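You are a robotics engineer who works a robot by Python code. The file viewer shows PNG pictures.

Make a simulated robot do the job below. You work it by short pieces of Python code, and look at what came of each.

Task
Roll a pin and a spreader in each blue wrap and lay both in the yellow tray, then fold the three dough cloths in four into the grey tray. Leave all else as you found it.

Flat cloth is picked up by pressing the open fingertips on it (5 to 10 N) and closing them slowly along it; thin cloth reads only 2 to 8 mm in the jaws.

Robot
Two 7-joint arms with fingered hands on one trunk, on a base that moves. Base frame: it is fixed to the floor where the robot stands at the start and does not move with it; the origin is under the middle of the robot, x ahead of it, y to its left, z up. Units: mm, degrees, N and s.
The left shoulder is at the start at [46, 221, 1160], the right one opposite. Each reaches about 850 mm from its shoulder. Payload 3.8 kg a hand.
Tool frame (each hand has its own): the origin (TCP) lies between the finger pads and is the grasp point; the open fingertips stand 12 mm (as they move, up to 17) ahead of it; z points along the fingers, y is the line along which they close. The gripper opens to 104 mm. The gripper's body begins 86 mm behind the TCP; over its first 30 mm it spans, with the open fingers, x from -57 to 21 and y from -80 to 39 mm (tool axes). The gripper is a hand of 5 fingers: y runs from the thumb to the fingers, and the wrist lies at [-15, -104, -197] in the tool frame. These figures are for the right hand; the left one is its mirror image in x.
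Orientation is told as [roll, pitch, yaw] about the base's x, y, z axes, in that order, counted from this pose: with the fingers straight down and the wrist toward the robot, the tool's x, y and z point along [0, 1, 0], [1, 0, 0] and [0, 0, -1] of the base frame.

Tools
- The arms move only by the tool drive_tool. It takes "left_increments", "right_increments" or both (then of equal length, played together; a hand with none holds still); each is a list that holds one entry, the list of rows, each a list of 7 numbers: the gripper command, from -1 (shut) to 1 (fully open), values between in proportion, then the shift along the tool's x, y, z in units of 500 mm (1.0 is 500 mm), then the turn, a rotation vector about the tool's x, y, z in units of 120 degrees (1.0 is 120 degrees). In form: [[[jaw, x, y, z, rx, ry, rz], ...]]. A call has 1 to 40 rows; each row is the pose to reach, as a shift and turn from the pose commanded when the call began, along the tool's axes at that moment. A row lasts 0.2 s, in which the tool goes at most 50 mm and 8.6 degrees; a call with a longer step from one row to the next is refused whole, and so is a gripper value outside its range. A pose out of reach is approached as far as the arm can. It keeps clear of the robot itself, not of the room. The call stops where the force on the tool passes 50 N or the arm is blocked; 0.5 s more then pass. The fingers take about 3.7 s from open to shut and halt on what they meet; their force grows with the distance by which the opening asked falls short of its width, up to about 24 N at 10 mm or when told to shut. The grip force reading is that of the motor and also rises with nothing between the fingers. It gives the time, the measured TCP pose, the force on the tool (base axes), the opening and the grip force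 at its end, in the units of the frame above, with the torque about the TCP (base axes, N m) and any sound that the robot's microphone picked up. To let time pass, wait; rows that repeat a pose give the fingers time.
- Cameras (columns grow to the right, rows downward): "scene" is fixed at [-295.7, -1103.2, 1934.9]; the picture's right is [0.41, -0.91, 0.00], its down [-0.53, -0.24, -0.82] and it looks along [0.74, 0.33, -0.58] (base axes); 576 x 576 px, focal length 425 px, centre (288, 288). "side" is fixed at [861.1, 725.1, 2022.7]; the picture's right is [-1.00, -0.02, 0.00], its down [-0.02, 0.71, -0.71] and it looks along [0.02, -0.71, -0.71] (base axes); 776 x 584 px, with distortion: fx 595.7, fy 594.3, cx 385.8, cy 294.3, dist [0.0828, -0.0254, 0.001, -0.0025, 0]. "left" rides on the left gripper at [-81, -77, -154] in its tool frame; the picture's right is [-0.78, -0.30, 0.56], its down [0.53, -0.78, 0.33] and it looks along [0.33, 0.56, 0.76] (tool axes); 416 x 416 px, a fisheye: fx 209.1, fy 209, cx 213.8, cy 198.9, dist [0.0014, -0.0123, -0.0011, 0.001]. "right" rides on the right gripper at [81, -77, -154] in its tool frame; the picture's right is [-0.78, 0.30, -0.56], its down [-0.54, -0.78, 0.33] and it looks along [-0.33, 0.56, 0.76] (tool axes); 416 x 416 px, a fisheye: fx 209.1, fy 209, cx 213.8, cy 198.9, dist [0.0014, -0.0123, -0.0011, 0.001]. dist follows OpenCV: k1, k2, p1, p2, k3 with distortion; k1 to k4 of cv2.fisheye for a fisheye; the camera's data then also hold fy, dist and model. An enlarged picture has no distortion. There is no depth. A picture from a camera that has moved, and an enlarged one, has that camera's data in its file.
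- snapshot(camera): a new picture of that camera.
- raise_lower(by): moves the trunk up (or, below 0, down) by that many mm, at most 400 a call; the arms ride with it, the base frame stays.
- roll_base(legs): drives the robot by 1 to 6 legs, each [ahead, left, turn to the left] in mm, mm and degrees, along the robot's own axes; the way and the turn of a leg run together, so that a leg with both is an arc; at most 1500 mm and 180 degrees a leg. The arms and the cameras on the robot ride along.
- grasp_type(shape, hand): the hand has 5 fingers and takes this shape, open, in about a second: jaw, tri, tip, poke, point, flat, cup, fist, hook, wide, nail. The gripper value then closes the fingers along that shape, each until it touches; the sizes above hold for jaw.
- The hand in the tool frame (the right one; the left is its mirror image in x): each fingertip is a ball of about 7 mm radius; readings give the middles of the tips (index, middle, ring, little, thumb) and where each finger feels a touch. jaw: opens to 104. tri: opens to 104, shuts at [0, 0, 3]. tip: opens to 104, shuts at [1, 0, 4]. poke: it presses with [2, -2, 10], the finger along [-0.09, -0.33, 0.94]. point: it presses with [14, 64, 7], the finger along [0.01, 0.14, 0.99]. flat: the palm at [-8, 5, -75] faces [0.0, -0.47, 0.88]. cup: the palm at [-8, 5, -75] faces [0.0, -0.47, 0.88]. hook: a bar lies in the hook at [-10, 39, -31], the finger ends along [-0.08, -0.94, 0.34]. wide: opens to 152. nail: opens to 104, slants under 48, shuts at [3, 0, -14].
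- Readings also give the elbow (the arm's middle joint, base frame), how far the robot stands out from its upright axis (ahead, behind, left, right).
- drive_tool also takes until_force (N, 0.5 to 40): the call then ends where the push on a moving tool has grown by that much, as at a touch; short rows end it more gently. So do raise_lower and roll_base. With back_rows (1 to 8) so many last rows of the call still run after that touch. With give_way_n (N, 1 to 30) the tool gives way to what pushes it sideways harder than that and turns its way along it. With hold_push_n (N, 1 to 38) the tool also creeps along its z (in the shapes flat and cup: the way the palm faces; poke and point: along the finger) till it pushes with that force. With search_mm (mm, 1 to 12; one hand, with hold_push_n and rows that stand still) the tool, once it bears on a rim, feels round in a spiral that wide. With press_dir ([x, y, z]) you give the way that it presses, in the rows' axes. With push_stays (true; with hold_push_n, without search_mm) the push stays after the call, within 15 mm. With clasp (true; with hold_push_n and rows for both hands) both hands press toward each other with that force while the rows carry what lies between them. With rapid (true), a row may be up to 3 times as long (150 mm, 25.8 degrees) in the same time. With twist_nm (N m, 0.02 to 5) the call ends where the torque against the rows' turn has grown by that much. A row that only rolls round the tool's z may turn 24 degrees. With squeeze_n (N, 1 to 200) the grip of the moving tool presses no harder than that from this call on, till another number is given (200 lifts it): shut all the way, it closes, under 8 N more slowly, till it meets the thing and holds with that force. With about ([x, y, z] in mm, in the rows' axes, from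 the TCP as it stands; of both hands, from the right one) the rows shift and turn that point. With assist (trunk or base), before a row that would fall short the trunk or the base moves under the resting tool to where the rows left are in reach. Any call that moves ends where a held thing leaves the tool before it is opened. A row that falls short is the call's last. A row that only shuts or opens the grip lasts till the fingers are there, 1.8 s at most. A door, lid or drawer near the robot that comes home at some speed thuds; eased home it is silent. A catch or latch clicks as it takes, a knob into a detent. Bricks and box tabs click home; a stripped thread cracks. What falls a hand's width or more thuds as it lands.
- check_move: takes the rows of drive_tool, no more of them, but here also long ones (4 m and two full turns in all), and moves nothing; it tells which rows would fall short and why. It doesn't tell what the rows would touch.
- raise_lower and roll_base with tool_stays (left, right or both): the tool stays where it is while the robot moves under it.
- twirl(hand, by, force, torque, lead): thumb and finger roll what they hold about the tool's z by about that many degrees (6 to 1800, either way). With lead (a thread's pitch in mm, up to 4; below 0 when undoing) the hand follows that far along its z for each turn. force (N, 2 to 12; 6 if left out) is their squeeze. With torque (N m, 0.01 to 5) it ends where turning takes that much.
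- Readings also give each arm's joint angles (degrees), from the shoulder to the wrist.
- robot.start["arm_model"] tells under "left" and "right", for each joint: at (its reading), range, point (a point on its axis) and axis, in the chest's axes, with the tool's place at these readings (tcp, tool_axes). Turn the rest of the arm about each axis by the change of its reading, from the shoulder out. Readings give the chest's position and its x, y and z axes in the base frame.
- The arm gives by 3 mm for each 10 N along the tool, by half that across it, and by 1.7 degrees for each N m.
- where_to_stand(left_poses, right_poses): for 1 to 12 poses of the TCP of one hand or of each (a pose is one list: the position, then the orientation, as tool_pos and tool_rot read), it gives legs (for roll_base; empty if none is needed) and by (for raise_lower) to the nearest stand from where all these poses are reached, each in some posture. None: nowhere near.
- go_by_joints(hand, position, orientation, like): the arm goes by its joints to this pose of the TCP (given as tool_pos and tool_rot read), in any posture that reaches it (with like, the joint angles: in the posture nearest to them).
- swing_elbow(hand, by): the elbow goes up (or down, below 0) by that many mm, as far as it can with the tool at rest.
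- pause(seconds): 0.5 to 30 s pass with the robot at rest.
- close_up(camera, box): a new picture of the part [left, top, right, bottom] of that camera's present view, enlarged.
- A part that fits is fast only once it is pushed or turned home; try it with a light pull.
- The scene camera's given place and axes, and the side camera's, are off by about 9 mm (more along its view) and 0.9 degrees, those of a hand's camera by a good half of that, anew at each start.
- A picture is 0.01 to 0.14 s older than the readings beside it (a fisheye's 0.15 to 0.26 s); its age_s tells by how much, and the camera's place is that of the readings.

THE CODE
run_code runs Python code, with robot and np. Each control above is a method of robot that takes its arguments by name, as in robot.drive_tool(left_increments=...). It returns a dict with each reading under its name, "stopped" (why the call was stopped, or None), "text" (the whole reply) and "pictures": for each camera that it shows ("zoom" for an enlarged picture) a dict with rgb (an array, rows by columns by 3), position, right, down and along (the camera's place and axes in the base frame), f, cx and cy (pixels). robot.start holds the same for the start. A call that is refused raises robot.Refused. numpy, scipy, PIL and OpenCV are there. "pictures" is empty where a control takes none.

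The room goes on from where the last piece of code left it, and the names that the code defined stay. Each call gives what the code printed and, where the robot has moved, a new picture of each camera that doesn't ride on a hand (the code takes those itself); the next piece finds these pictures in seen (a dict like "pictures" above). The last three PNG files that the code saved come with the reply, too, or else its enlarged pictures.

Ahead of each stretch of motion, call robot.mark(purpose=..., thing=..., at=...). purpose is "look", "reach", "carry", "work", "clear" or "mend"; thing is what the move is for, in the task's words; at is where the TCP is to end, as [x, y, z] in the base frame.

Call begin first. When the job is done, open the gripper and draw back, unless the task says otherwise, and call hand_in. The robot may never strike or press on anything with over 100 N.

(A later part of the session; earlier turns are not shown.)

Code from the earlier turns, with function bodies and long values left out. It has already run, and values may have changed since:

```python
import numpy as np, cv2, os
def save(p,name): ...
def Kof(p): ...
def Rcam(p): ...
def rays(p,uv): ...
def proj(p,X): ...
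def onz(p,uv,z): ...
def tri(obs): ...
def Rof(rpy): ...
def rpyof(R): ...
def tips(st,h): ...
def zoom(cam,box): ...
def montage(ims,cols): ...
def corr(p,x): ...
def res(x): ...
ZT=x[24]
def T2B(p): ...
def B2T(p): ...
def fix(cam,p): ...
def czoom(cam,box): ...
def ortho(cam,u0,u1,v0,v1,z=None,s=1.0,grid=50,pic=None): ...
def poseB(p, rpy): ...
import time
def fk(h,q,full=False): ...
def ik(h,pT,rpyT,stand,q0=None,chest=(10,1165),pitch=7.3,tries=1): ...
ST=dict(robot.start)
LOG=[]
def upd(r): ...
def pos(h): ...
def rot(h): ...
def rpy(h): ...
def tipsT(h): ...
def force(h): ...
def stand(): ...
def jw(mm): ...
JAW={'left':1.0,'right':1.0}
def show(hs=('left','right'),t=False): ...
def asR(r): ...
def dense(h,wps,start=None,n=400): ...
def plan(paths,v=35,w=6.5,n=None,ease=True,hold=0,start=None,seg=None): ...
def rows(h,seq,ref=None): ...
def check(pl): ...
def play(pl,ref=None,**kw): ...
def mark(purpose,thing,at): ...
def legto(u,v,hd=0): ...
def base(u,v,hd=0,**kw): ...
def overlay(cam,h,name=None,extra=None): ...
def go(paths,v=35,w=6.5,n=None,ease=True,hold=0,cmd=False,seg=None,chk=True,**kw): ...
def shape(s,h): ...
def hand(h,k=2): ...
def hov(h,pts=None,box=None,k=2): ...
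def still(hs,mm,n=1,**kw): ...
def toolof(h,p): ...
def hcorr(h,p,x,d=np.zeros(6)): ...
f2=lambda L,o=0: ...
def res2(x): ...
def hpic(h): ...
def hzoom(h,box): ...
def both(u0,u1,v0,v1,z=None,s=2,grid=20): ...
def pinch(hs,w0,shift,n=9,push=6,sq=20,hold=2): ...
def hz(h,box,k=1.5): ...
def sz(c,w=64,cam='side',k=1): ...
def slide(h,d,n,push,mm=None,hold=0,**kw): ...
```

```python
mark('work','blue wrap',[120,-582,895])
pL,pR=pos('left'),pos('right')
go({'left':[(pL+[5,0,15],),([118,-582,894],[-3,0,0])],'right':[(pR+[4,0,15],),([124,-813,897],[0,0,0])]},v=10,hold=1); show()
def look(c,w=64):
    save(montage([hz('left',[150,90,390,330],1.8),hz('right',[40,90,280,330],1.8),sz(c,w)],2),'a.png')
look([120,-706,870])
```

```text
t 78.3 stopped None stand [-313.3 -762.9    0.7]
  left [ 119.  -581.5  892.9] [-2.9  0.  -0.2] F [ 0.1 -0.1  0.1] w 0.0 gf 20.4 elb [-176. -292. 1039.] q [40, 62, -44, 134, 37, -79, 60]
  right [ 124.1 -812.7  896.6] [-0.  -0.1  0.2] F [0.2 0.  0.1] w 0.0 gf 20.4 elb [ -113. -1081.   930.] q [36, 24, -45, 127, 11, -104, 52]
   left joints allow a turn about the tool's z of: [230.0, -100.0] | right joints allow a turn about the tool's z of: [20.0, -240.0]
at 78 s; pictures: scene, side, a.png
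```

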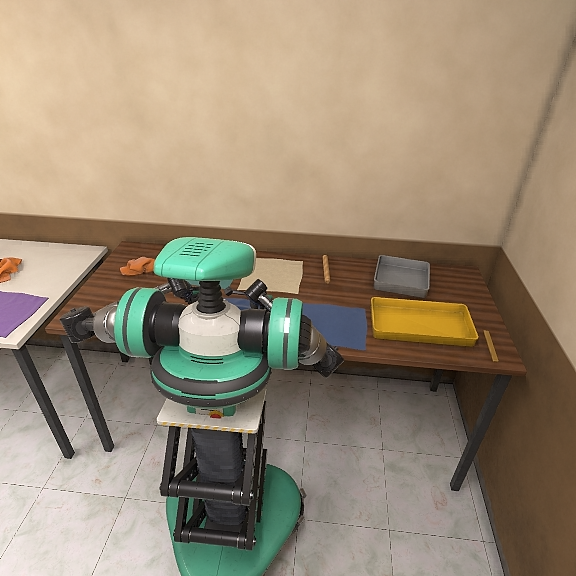

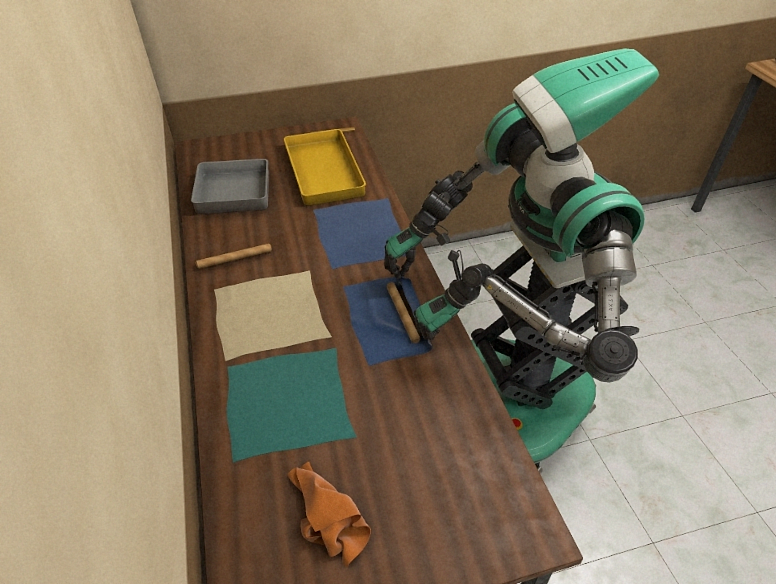

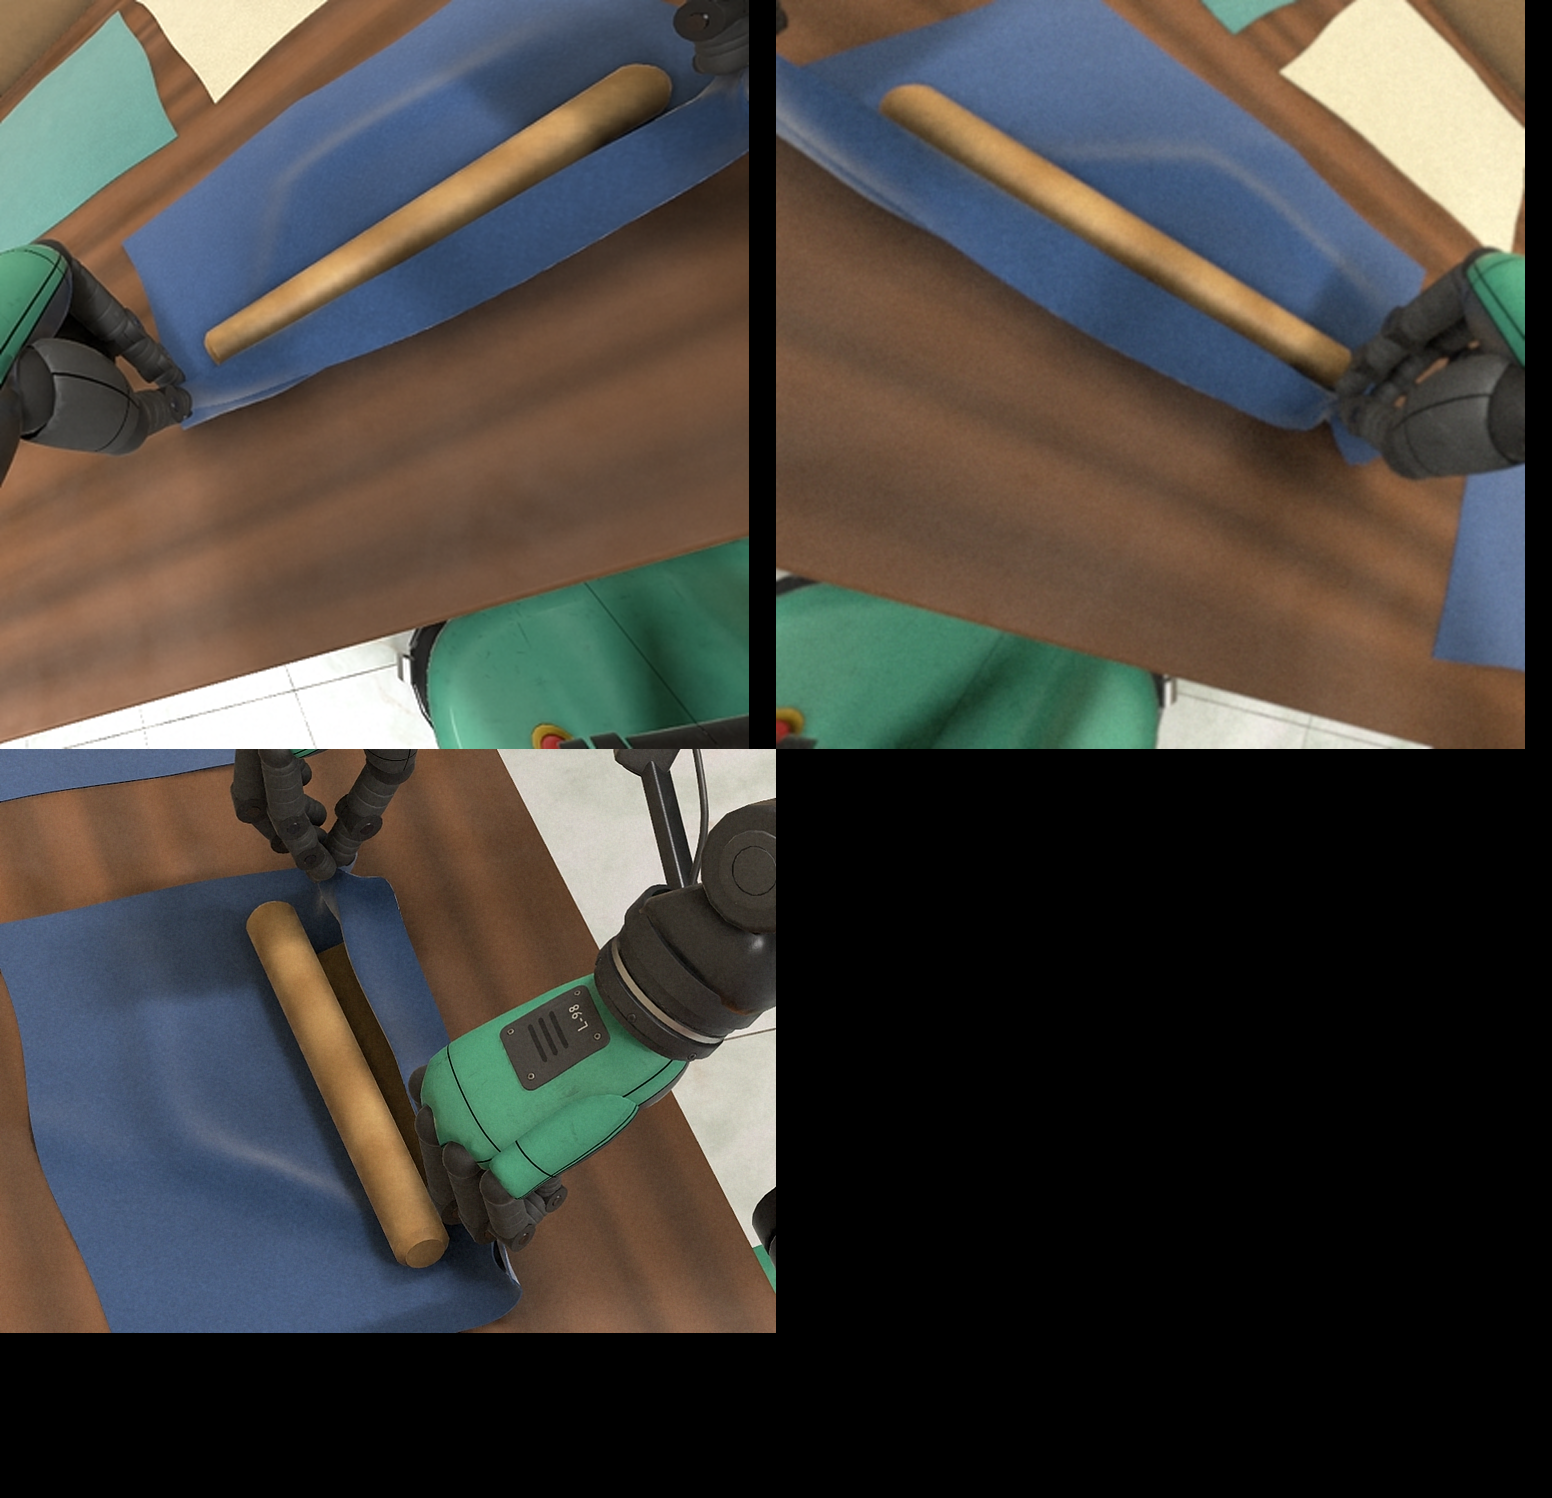

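```python
mark('work','blue wrap',[178,-581,878])
go({'left':[([150,-581,896],[-3,3,0]),([178,-581,880],[-3,5,0])],'right':[([156,-813,899],[0,3,0]),([184,-813,883],[0,5,0])]},v=10,hold=1); show()
look([150,-706,870])
```

```text
t 80.4 stopped None stand [-313.3 -762.9    0.7]
  left [ 177.6 -580.9  879.5] [-3.1  5.   0. ] F [ 0.2 -0.2  0.3] w 0.0 gf 20.6 elb [-134. -325. 1018.] q [46, 51, -45, 118, 41, -81, 51]
  right [ 184.7 -813.2  883.2] [-0.   4.8 -0.1] F [0.2 0.3 0.4] w 0.0 gf 20.4 elb [  -87. -1058.   942.] q [42, 20, -42, 111, 16, -100, 46]
   left joints allow a turn about the tool's z of: [210.0, -120.0] | right joints allow a turn about the tool's z of: [30.0, -210.0]
at 81 s; pictures: scene, side, a.png
```

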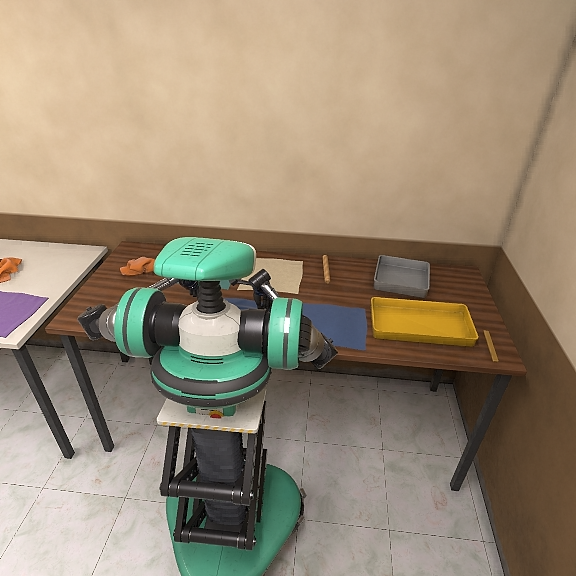

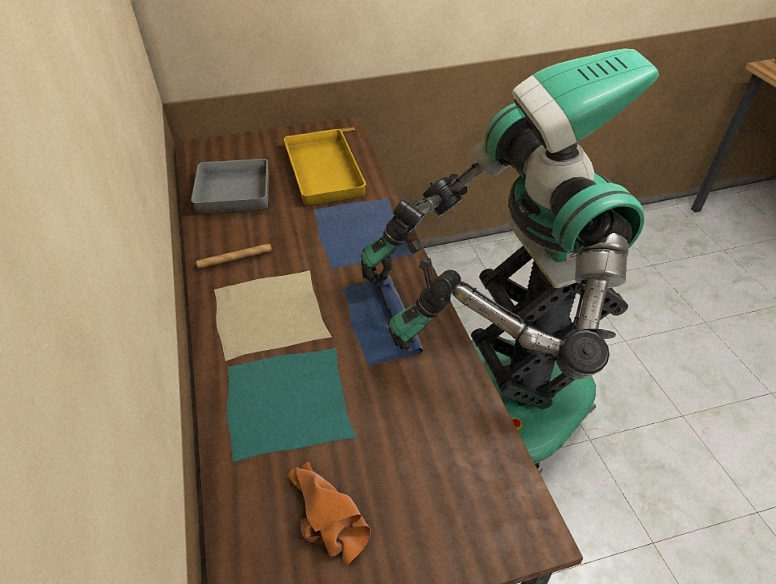

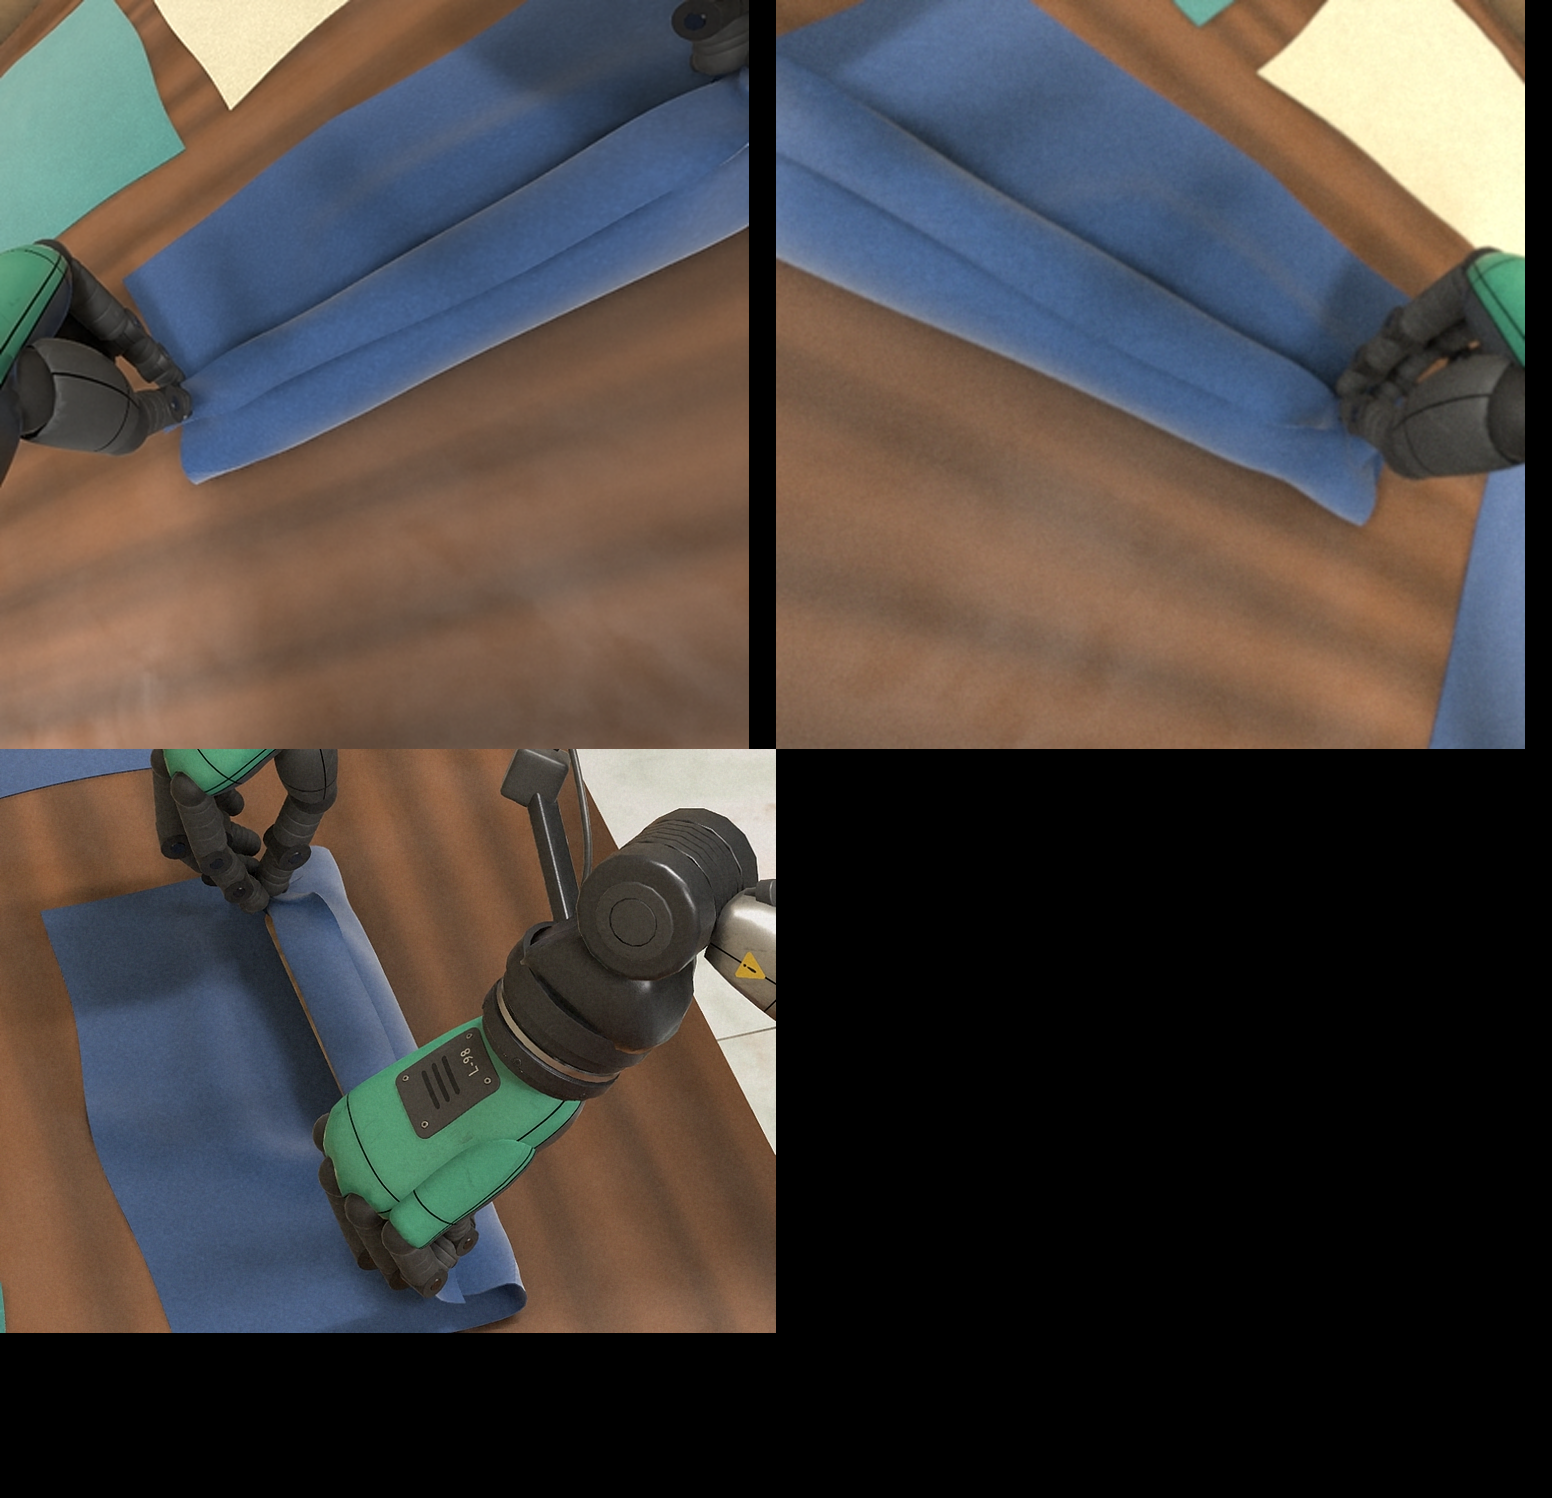

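```python
save(montage(both(60,300,-900,-520,z=ZT+26)+[ortho('side',60,300,-900,-520,z=ZT+26,s=2,grid=20),ortho('side',60,300,-900,-520,z=ZT+13,s=2,grid=20)],2),'a.png')
save(montage([sz([160,-780,860],32),sz([160,-590,860],32)],2),'b.png')
```

```text
at 81 s; pictures: a.png, b.png
```

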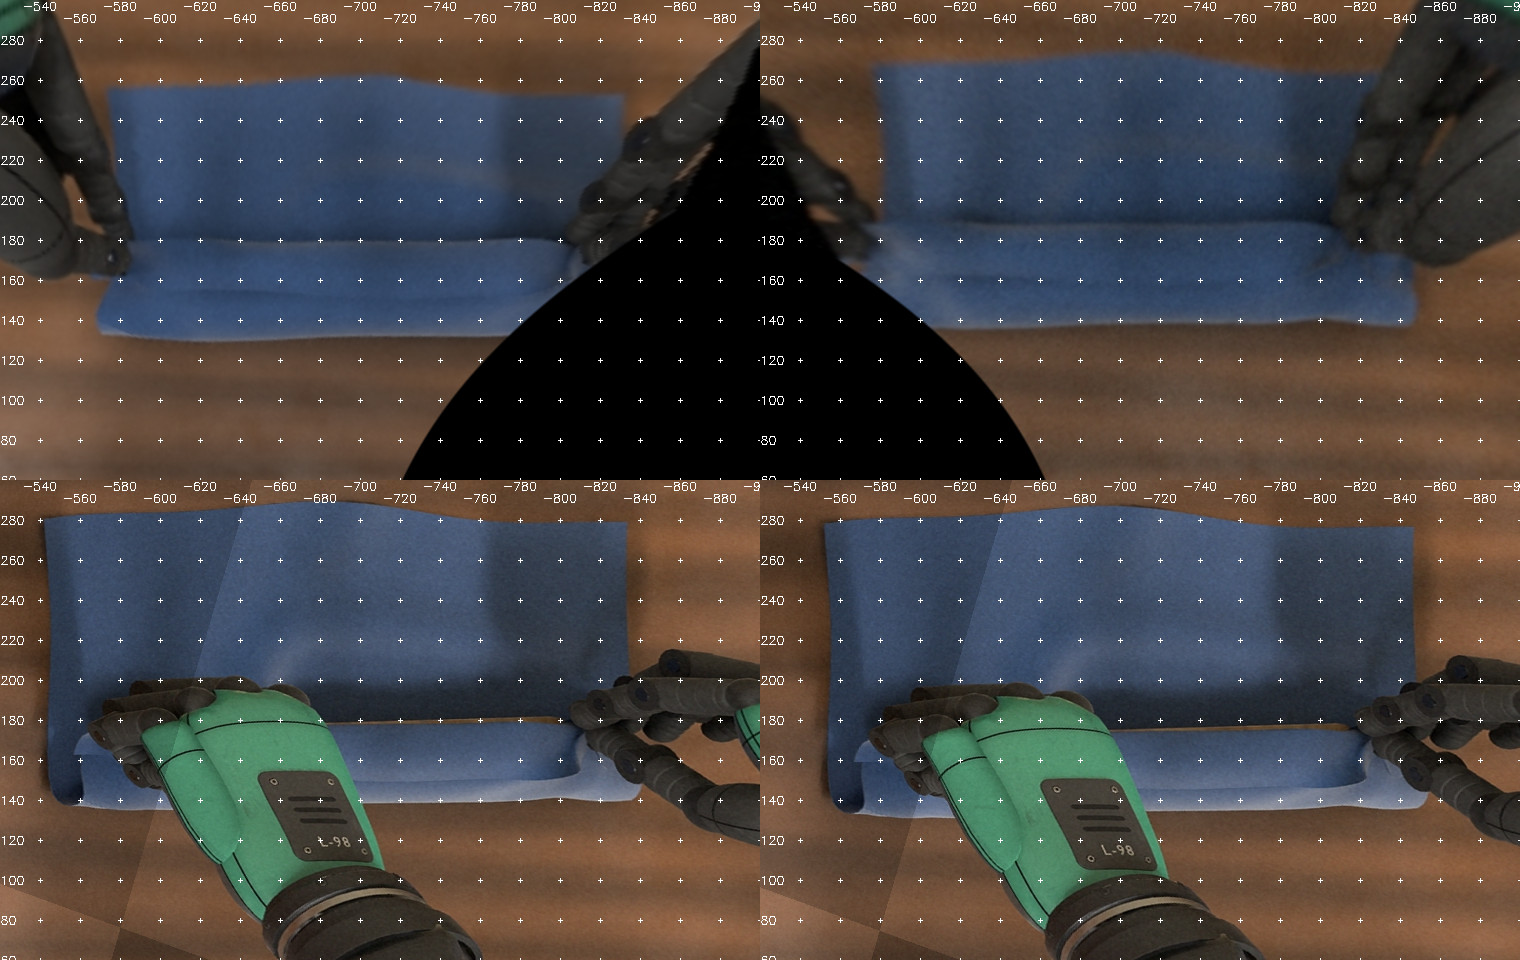

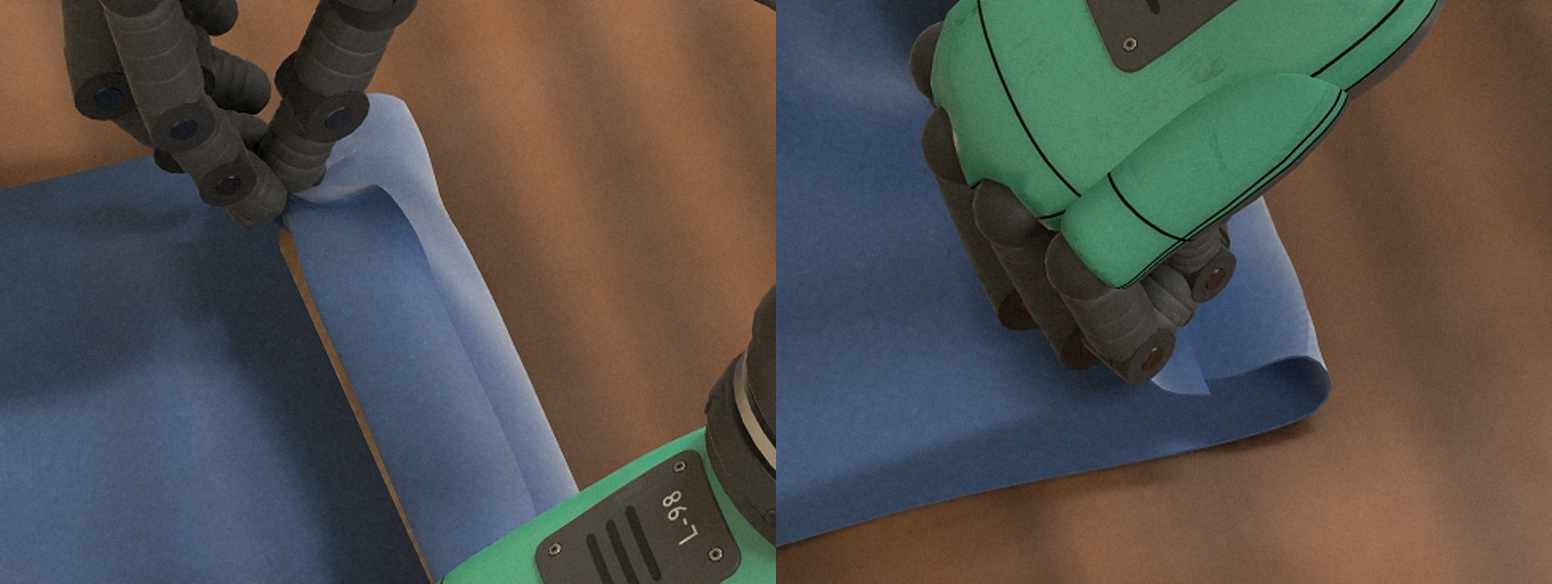

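```python
go({'left':[([190,-581,870],[-3,5,0])],'right':[([196,-813,875],[0,5,0])]},v=6)
mark('clear','blue wrap',[195,-575,915])
still(['left','right'],16,2)
pL,pR=pos('left'),pos('right')
go({'left':[(pL+[2,2,20],None,20),(pL+[2,12,48],[0,0,0],24)],'right':[(pR+[2,-2,20],None,20),(pR+[2,-12,48],[0,0,0],24)]},v=10,hold=1); show()
look([150,-706,870])
save(montage(both(60,300,-900,-520,z=ZT+13)+[ortho('side',60,300,-900,-520,z=ZT+2,s=2,grid=20),sz([170,-590,860],32)],2),'b.png')
```

```text
t 85.7 stopped None stand [-313.3 -762.9    0.7]
  left [ 192.  -568.8  918. ] [0.  0.4 0.2] F [0.2 0.3 0.2] w 19.8 gf 0.1 elb [-126. -320. 1032.] q [51, 52, -45, 119, 40, -83, 50]
  right [ 197.5 -824.7  923.4] [ 0.2  0.1 -0.1] F [0.  0.  0.1] w 24.6 gf 0.1 elb [  -76. -1068.   953.] q [45, 21, -40, 114, 17, -100, 46]
   left joints allow a turn about the tool's z of: [210.0, -120.0] | right joints allow a turn about the tool's z of: [30.0, -220.0]
at 86 s; pictures: scene, side, a.png, b.png
```

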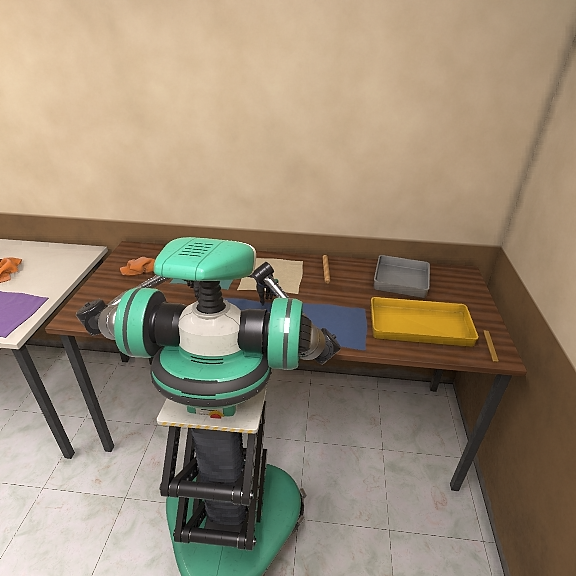

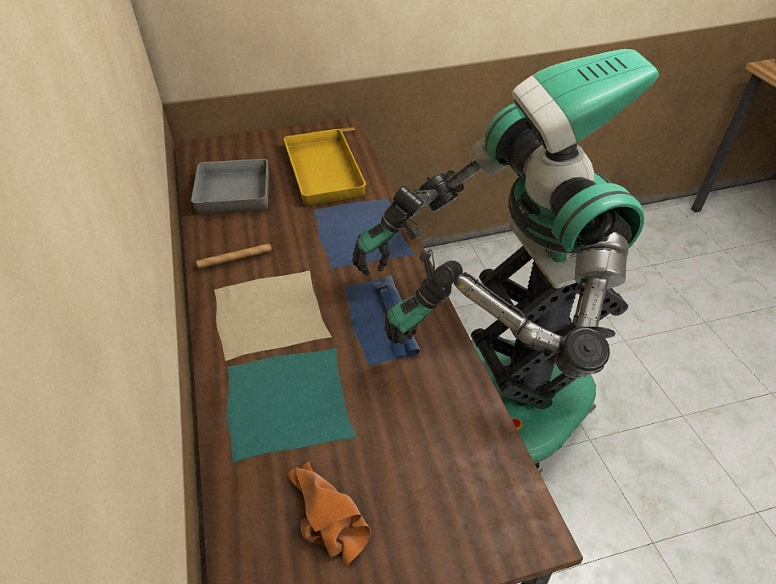

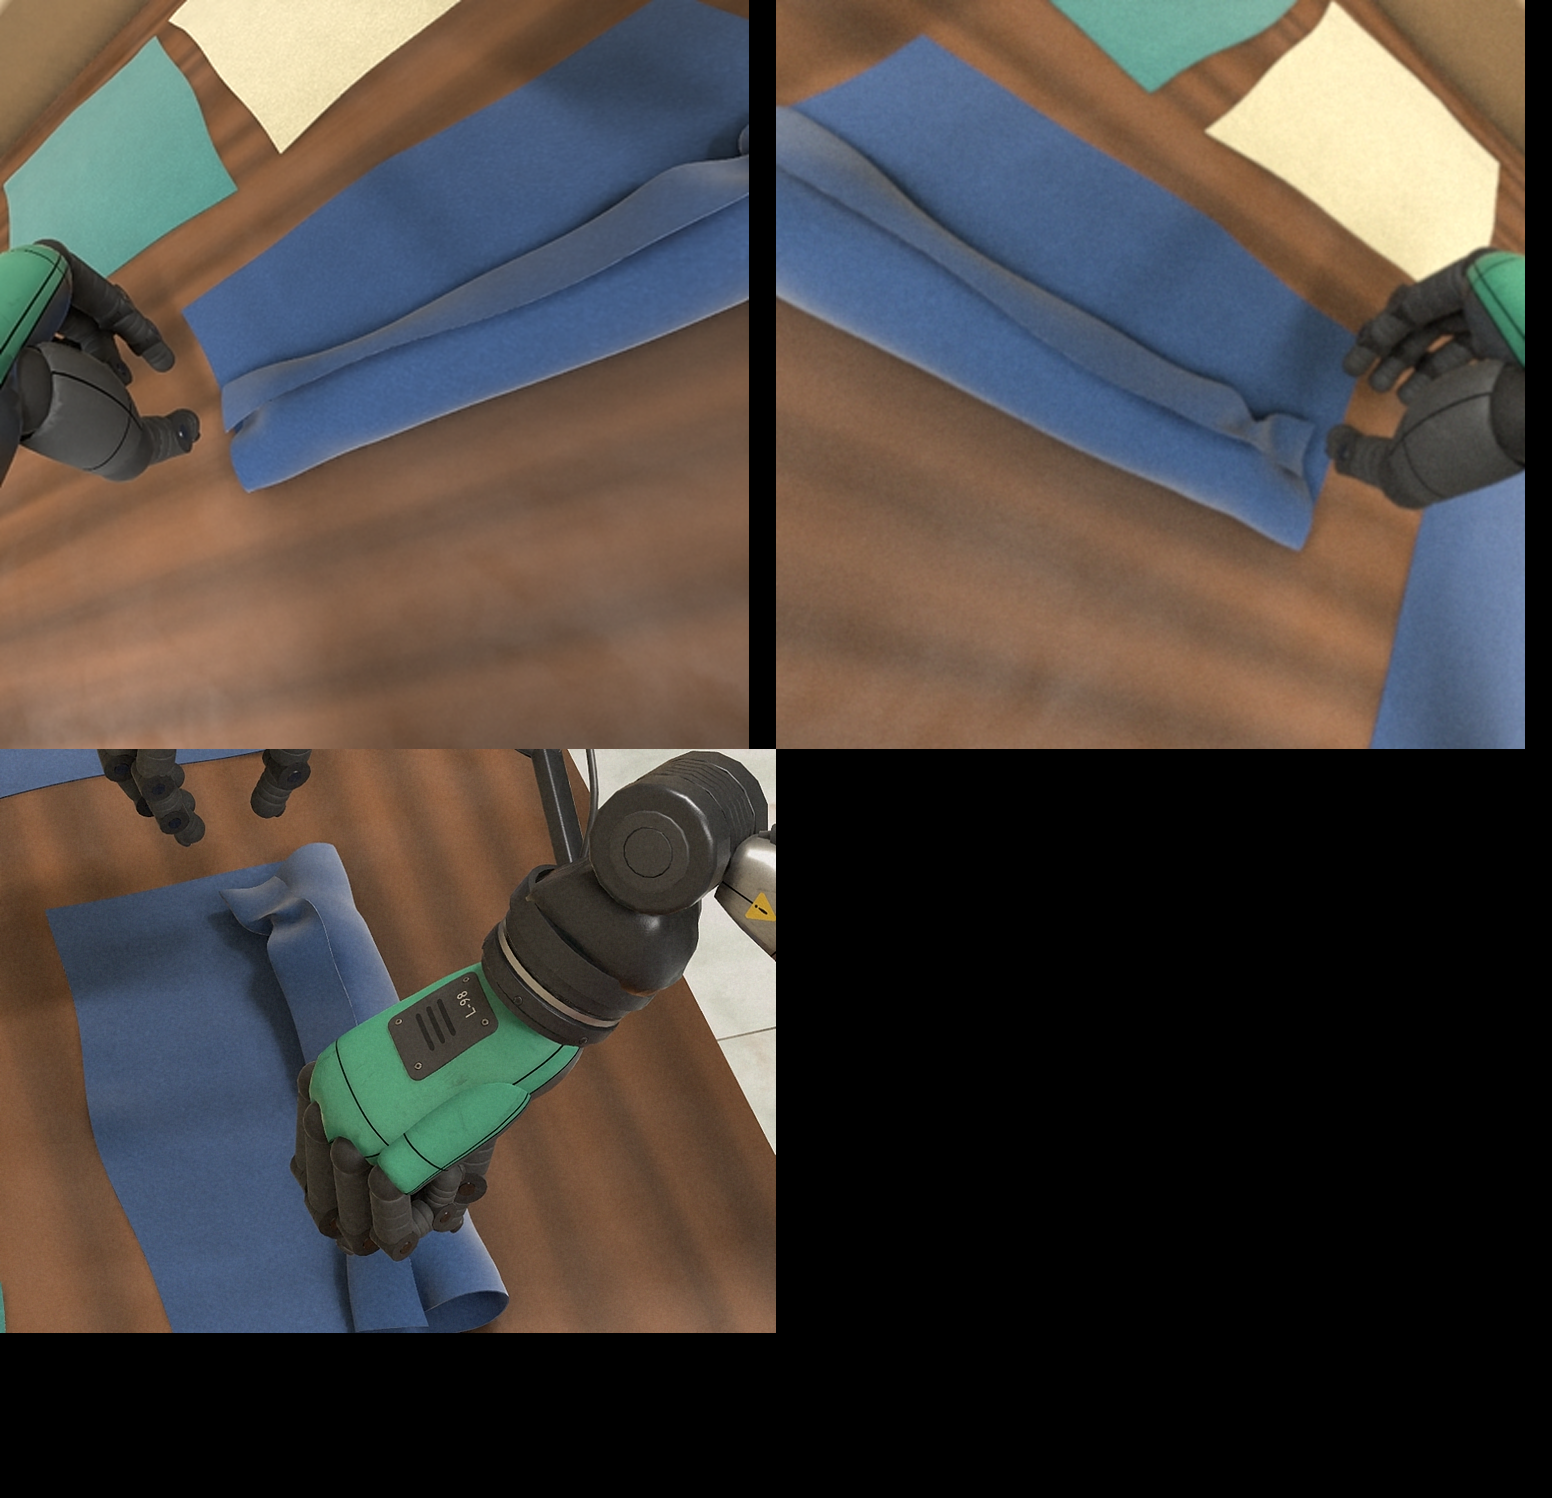

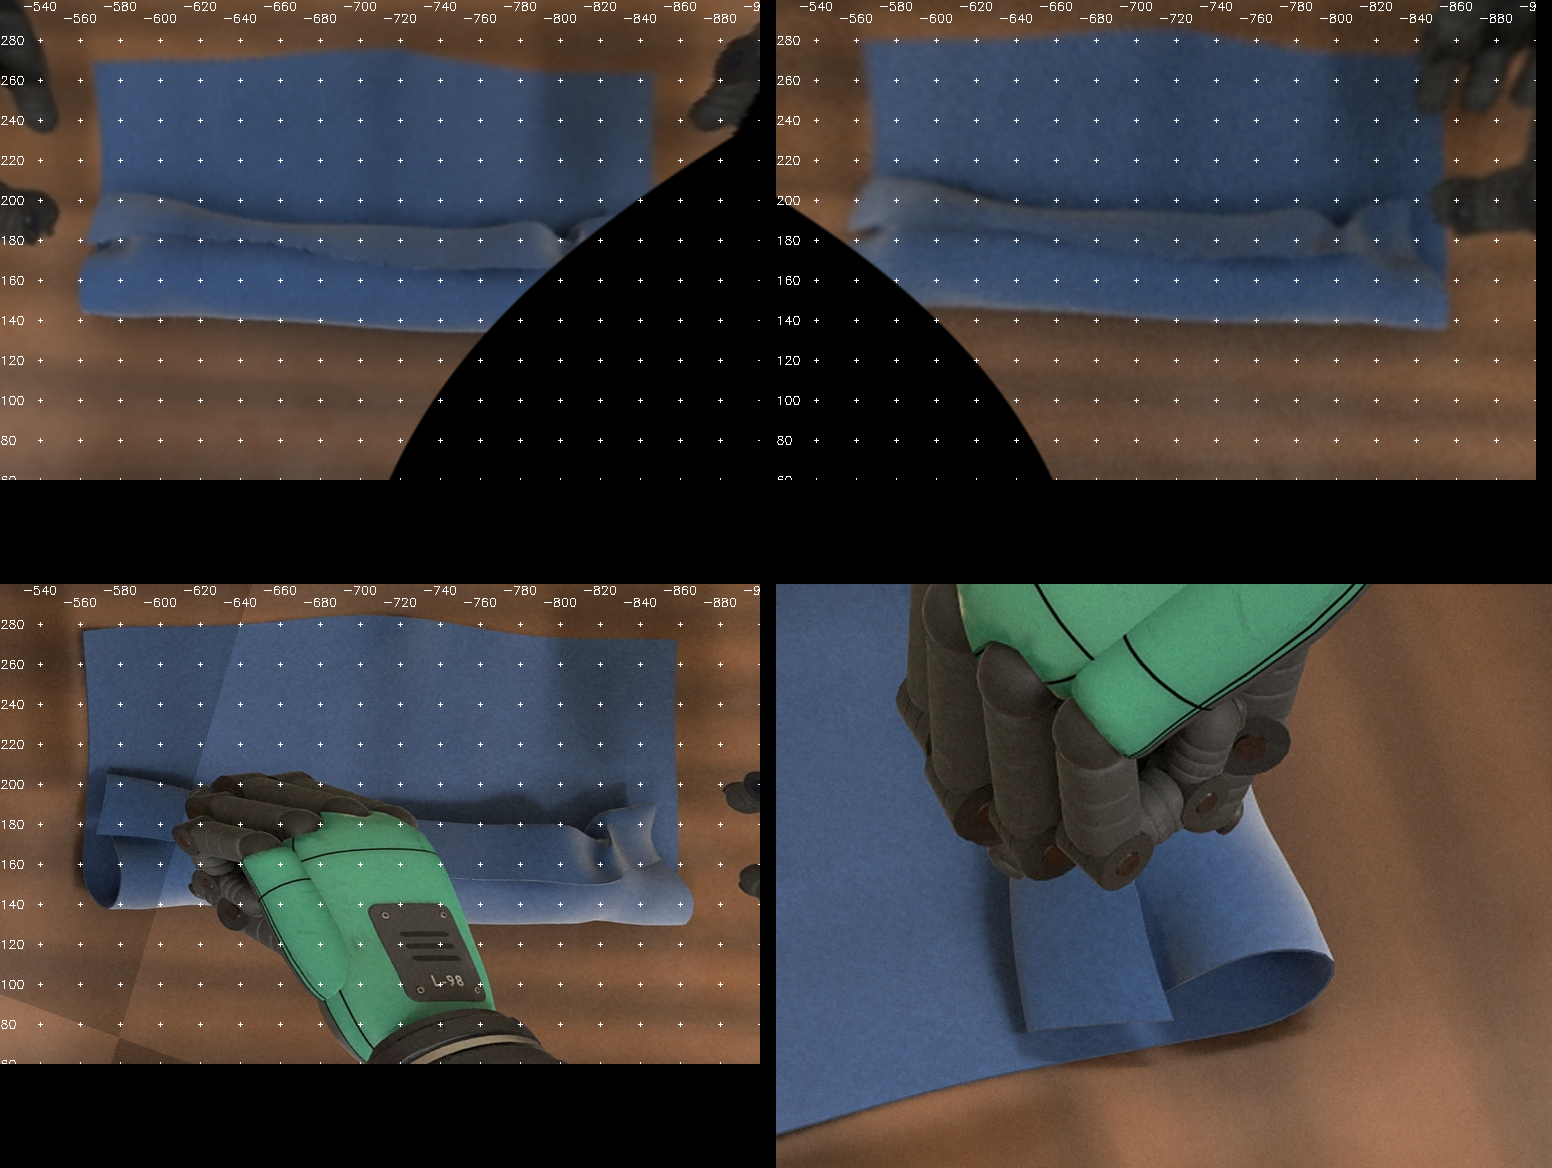

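```python
mark('reach','blue wrap',[171,-702,866])
go({'left':[([170,-515,925],[0,-10,0],40),([130,-480,925],[0,-22,0],60)],'right':[([180,-760,918],[0,5,0],48),([170,-702,895],[0,7,0],62)]},v=22,hold=2)
shape('flat','left'); show(t=True); print(ST['left_fingertips'])
go({'right':[([170,-702,864.5],[0,6.5,0],62)]},v=6,ease=False,until_force=2); show(['right'],t=True)
save(montage([hz('right',[90,130,290,330],1.8),sz([165,-706,870],48),sz([130,-480,925],80),ortho('right',60,300,-900,-520,z=ZT+16,s=2,grid=20,pic=hpic('right'))],2),'a.png')
```

```text
t 89.0 stopped None stand [-313.3 -762.9    0.7]
  left [ 129.8 -480.1  925.1] [  0.2 -22.1  -0.4] F [-0.2 -0.3 -0.5] w 95.9 gf 0.0 elb [-262. -248. 1182.] q [26, 97, -42, 142, 11, -46, 87]
    tips [[209.0, -491.9, 980.3], [220.2, -469.8, 980.1], [207.6, -447.1, 973.8], [181.7, -424.0, 974.8], [161.8, -526.1, 986.4]]
  right [ 170.7 -702.6  894.1] [-0.1  6.7  0. ] F [ 0.3 -0.1  0.5] w 60.5 gf 0.1 elb [  -28. -1004.   992.] q [59, 10, -60, 99, 24, -101, 63]
    tips [[208.3, -696.7, 884.9], [208.4, -712.9, 885.7], [209.1, -730.6, 888.5], [213.0, -745.7, 901.0], [131.2, -702.8, 895.4]]
[[-11.3, 94.2, -21.4], [10.9, 104.4, -16.9], [33.5, 90.2, -15.8], [56.5, 66.4, -26.5], [-45.7, 53.0, -44.8]]
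t 90.7 stopped None stand [-313.3 -762.9    0.7]
  right [ 169.2 -701.7  864.8] [-0.1  6.6 -0.1] F [ 0.4 -0.2  0.8] w 60.5 gf 0.0 elb [  -29. -1014.   992.] q [60, 12, -65, 98, 25, -97, 66]
    tips [[206.8, -695.9, 855.7], [206.8, -712.1, 856.4], [207.6, -729.8, 859.3], [211.4, -744.9, 871.8], [129.7, -701.8, 866.1]]
   right joints allow a turn about the tool's z of: [100.0, -150.0]
at 91 s; pictures: scene, side, a.png
```

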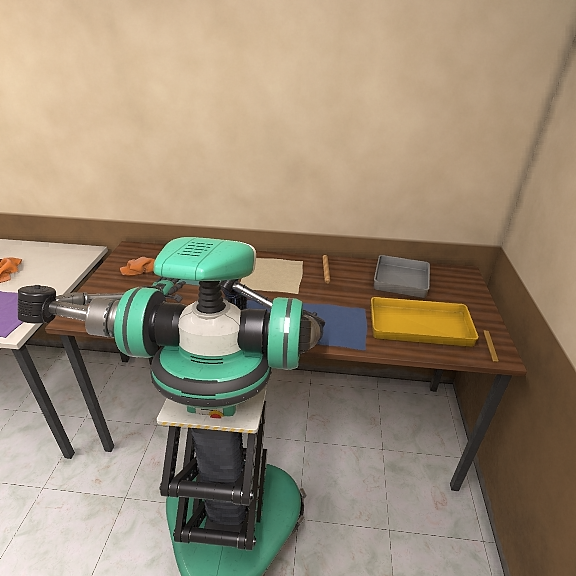

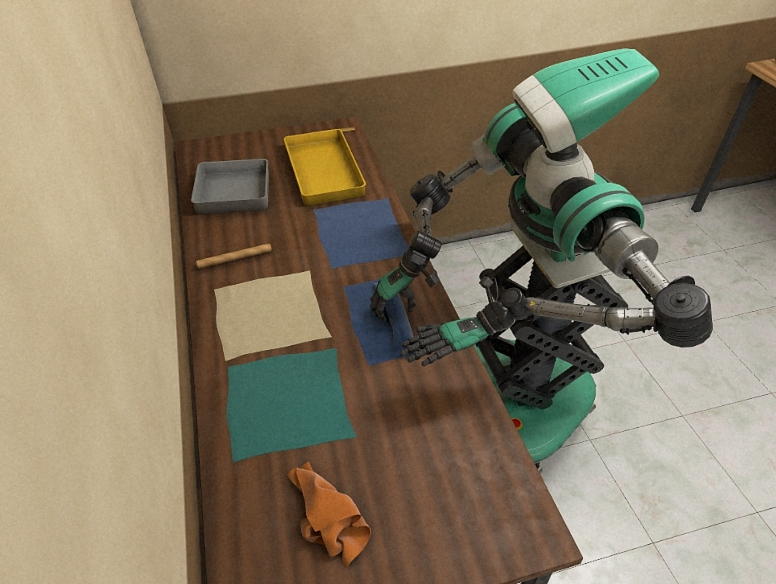

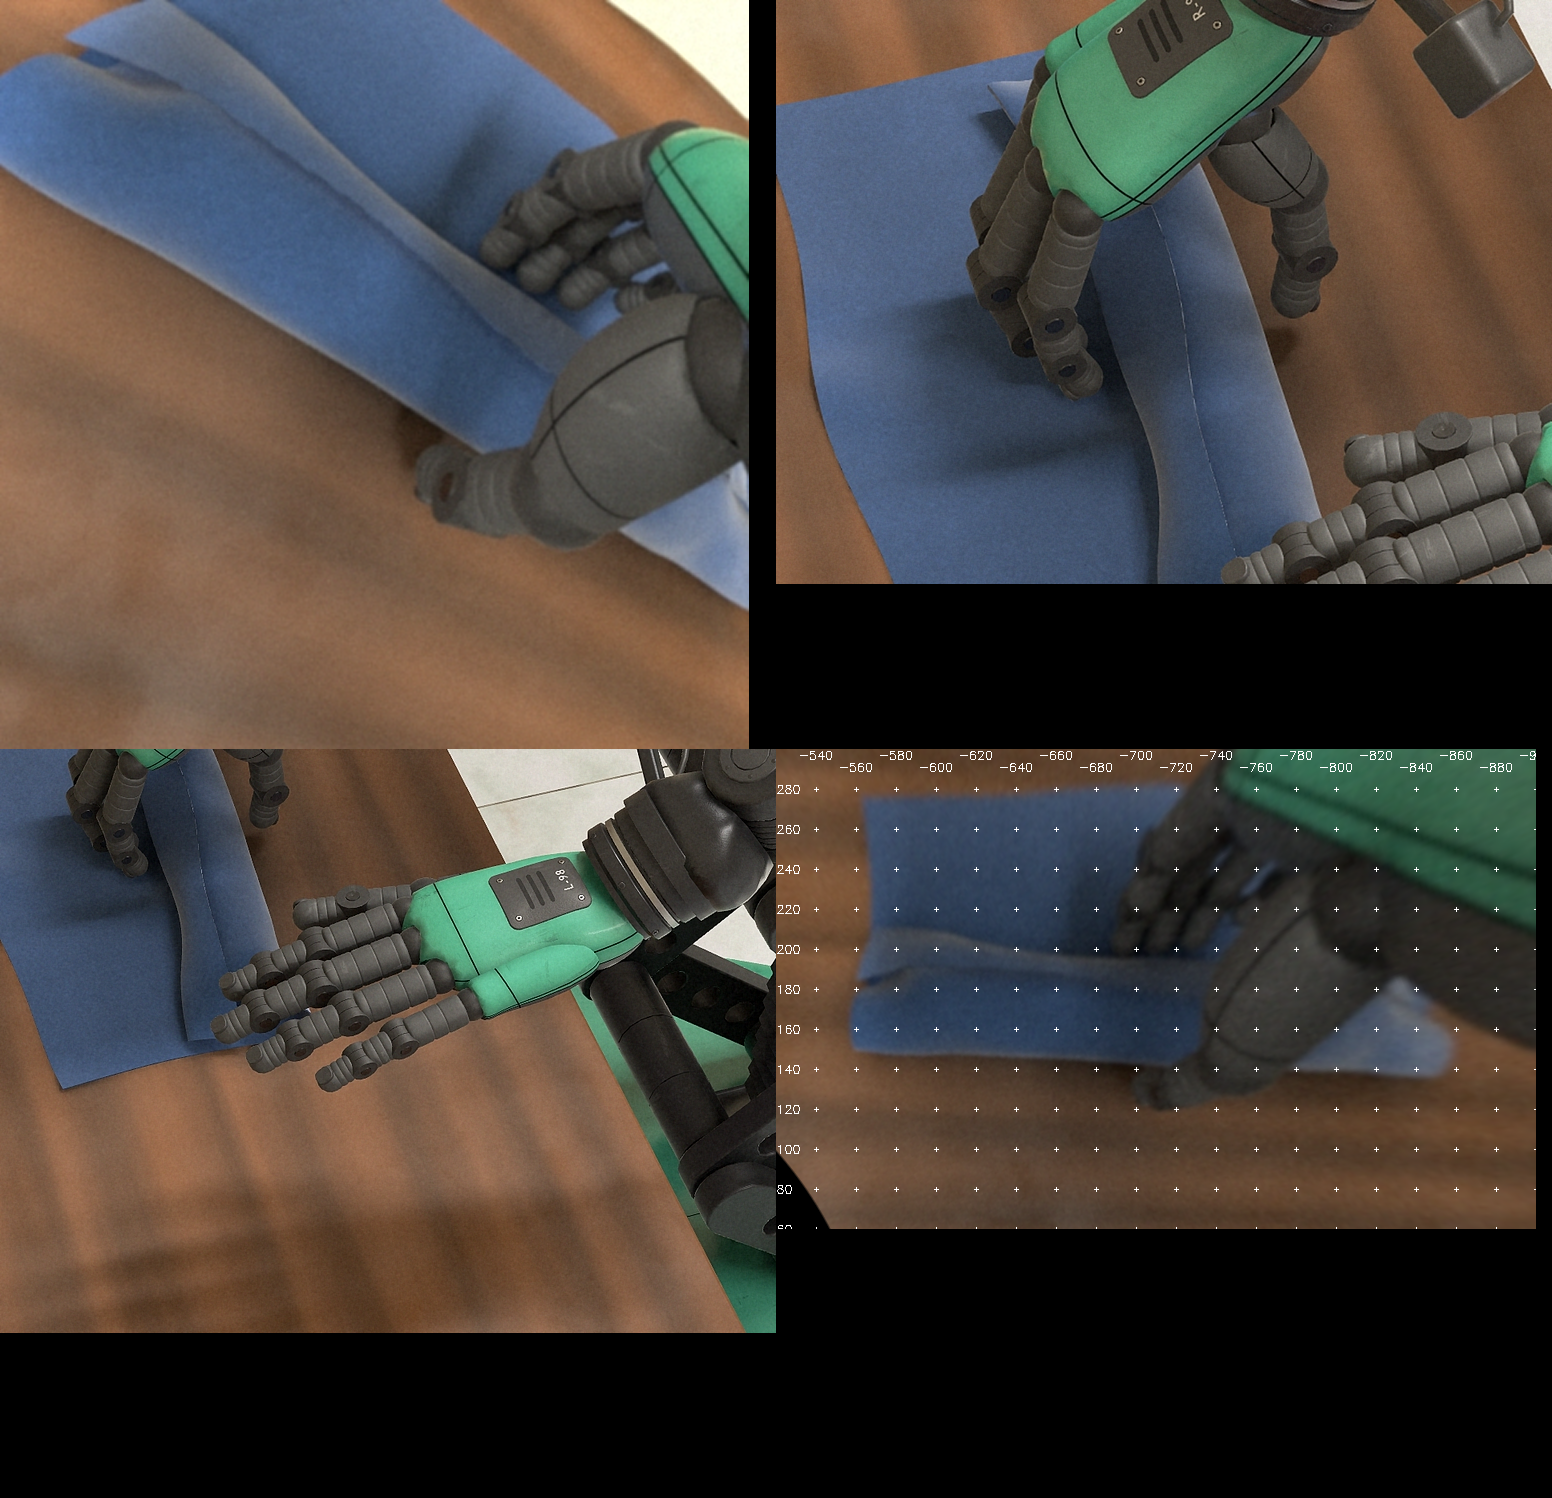

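```python
a=[hz('right',[70,110,270,310],1.5),sz([175,-650,870],40)]
t0=time.time(); upd(robot.pause(seconds=3)); print(time.time()-t0)
save(montage(a+[hz('right',[70,110,270,310],1.5),sz([175,-650,870],40)],2),'a.png')
```

```text
3.0793466567993164
at 94 s; pictures: scene, side, a.png
```

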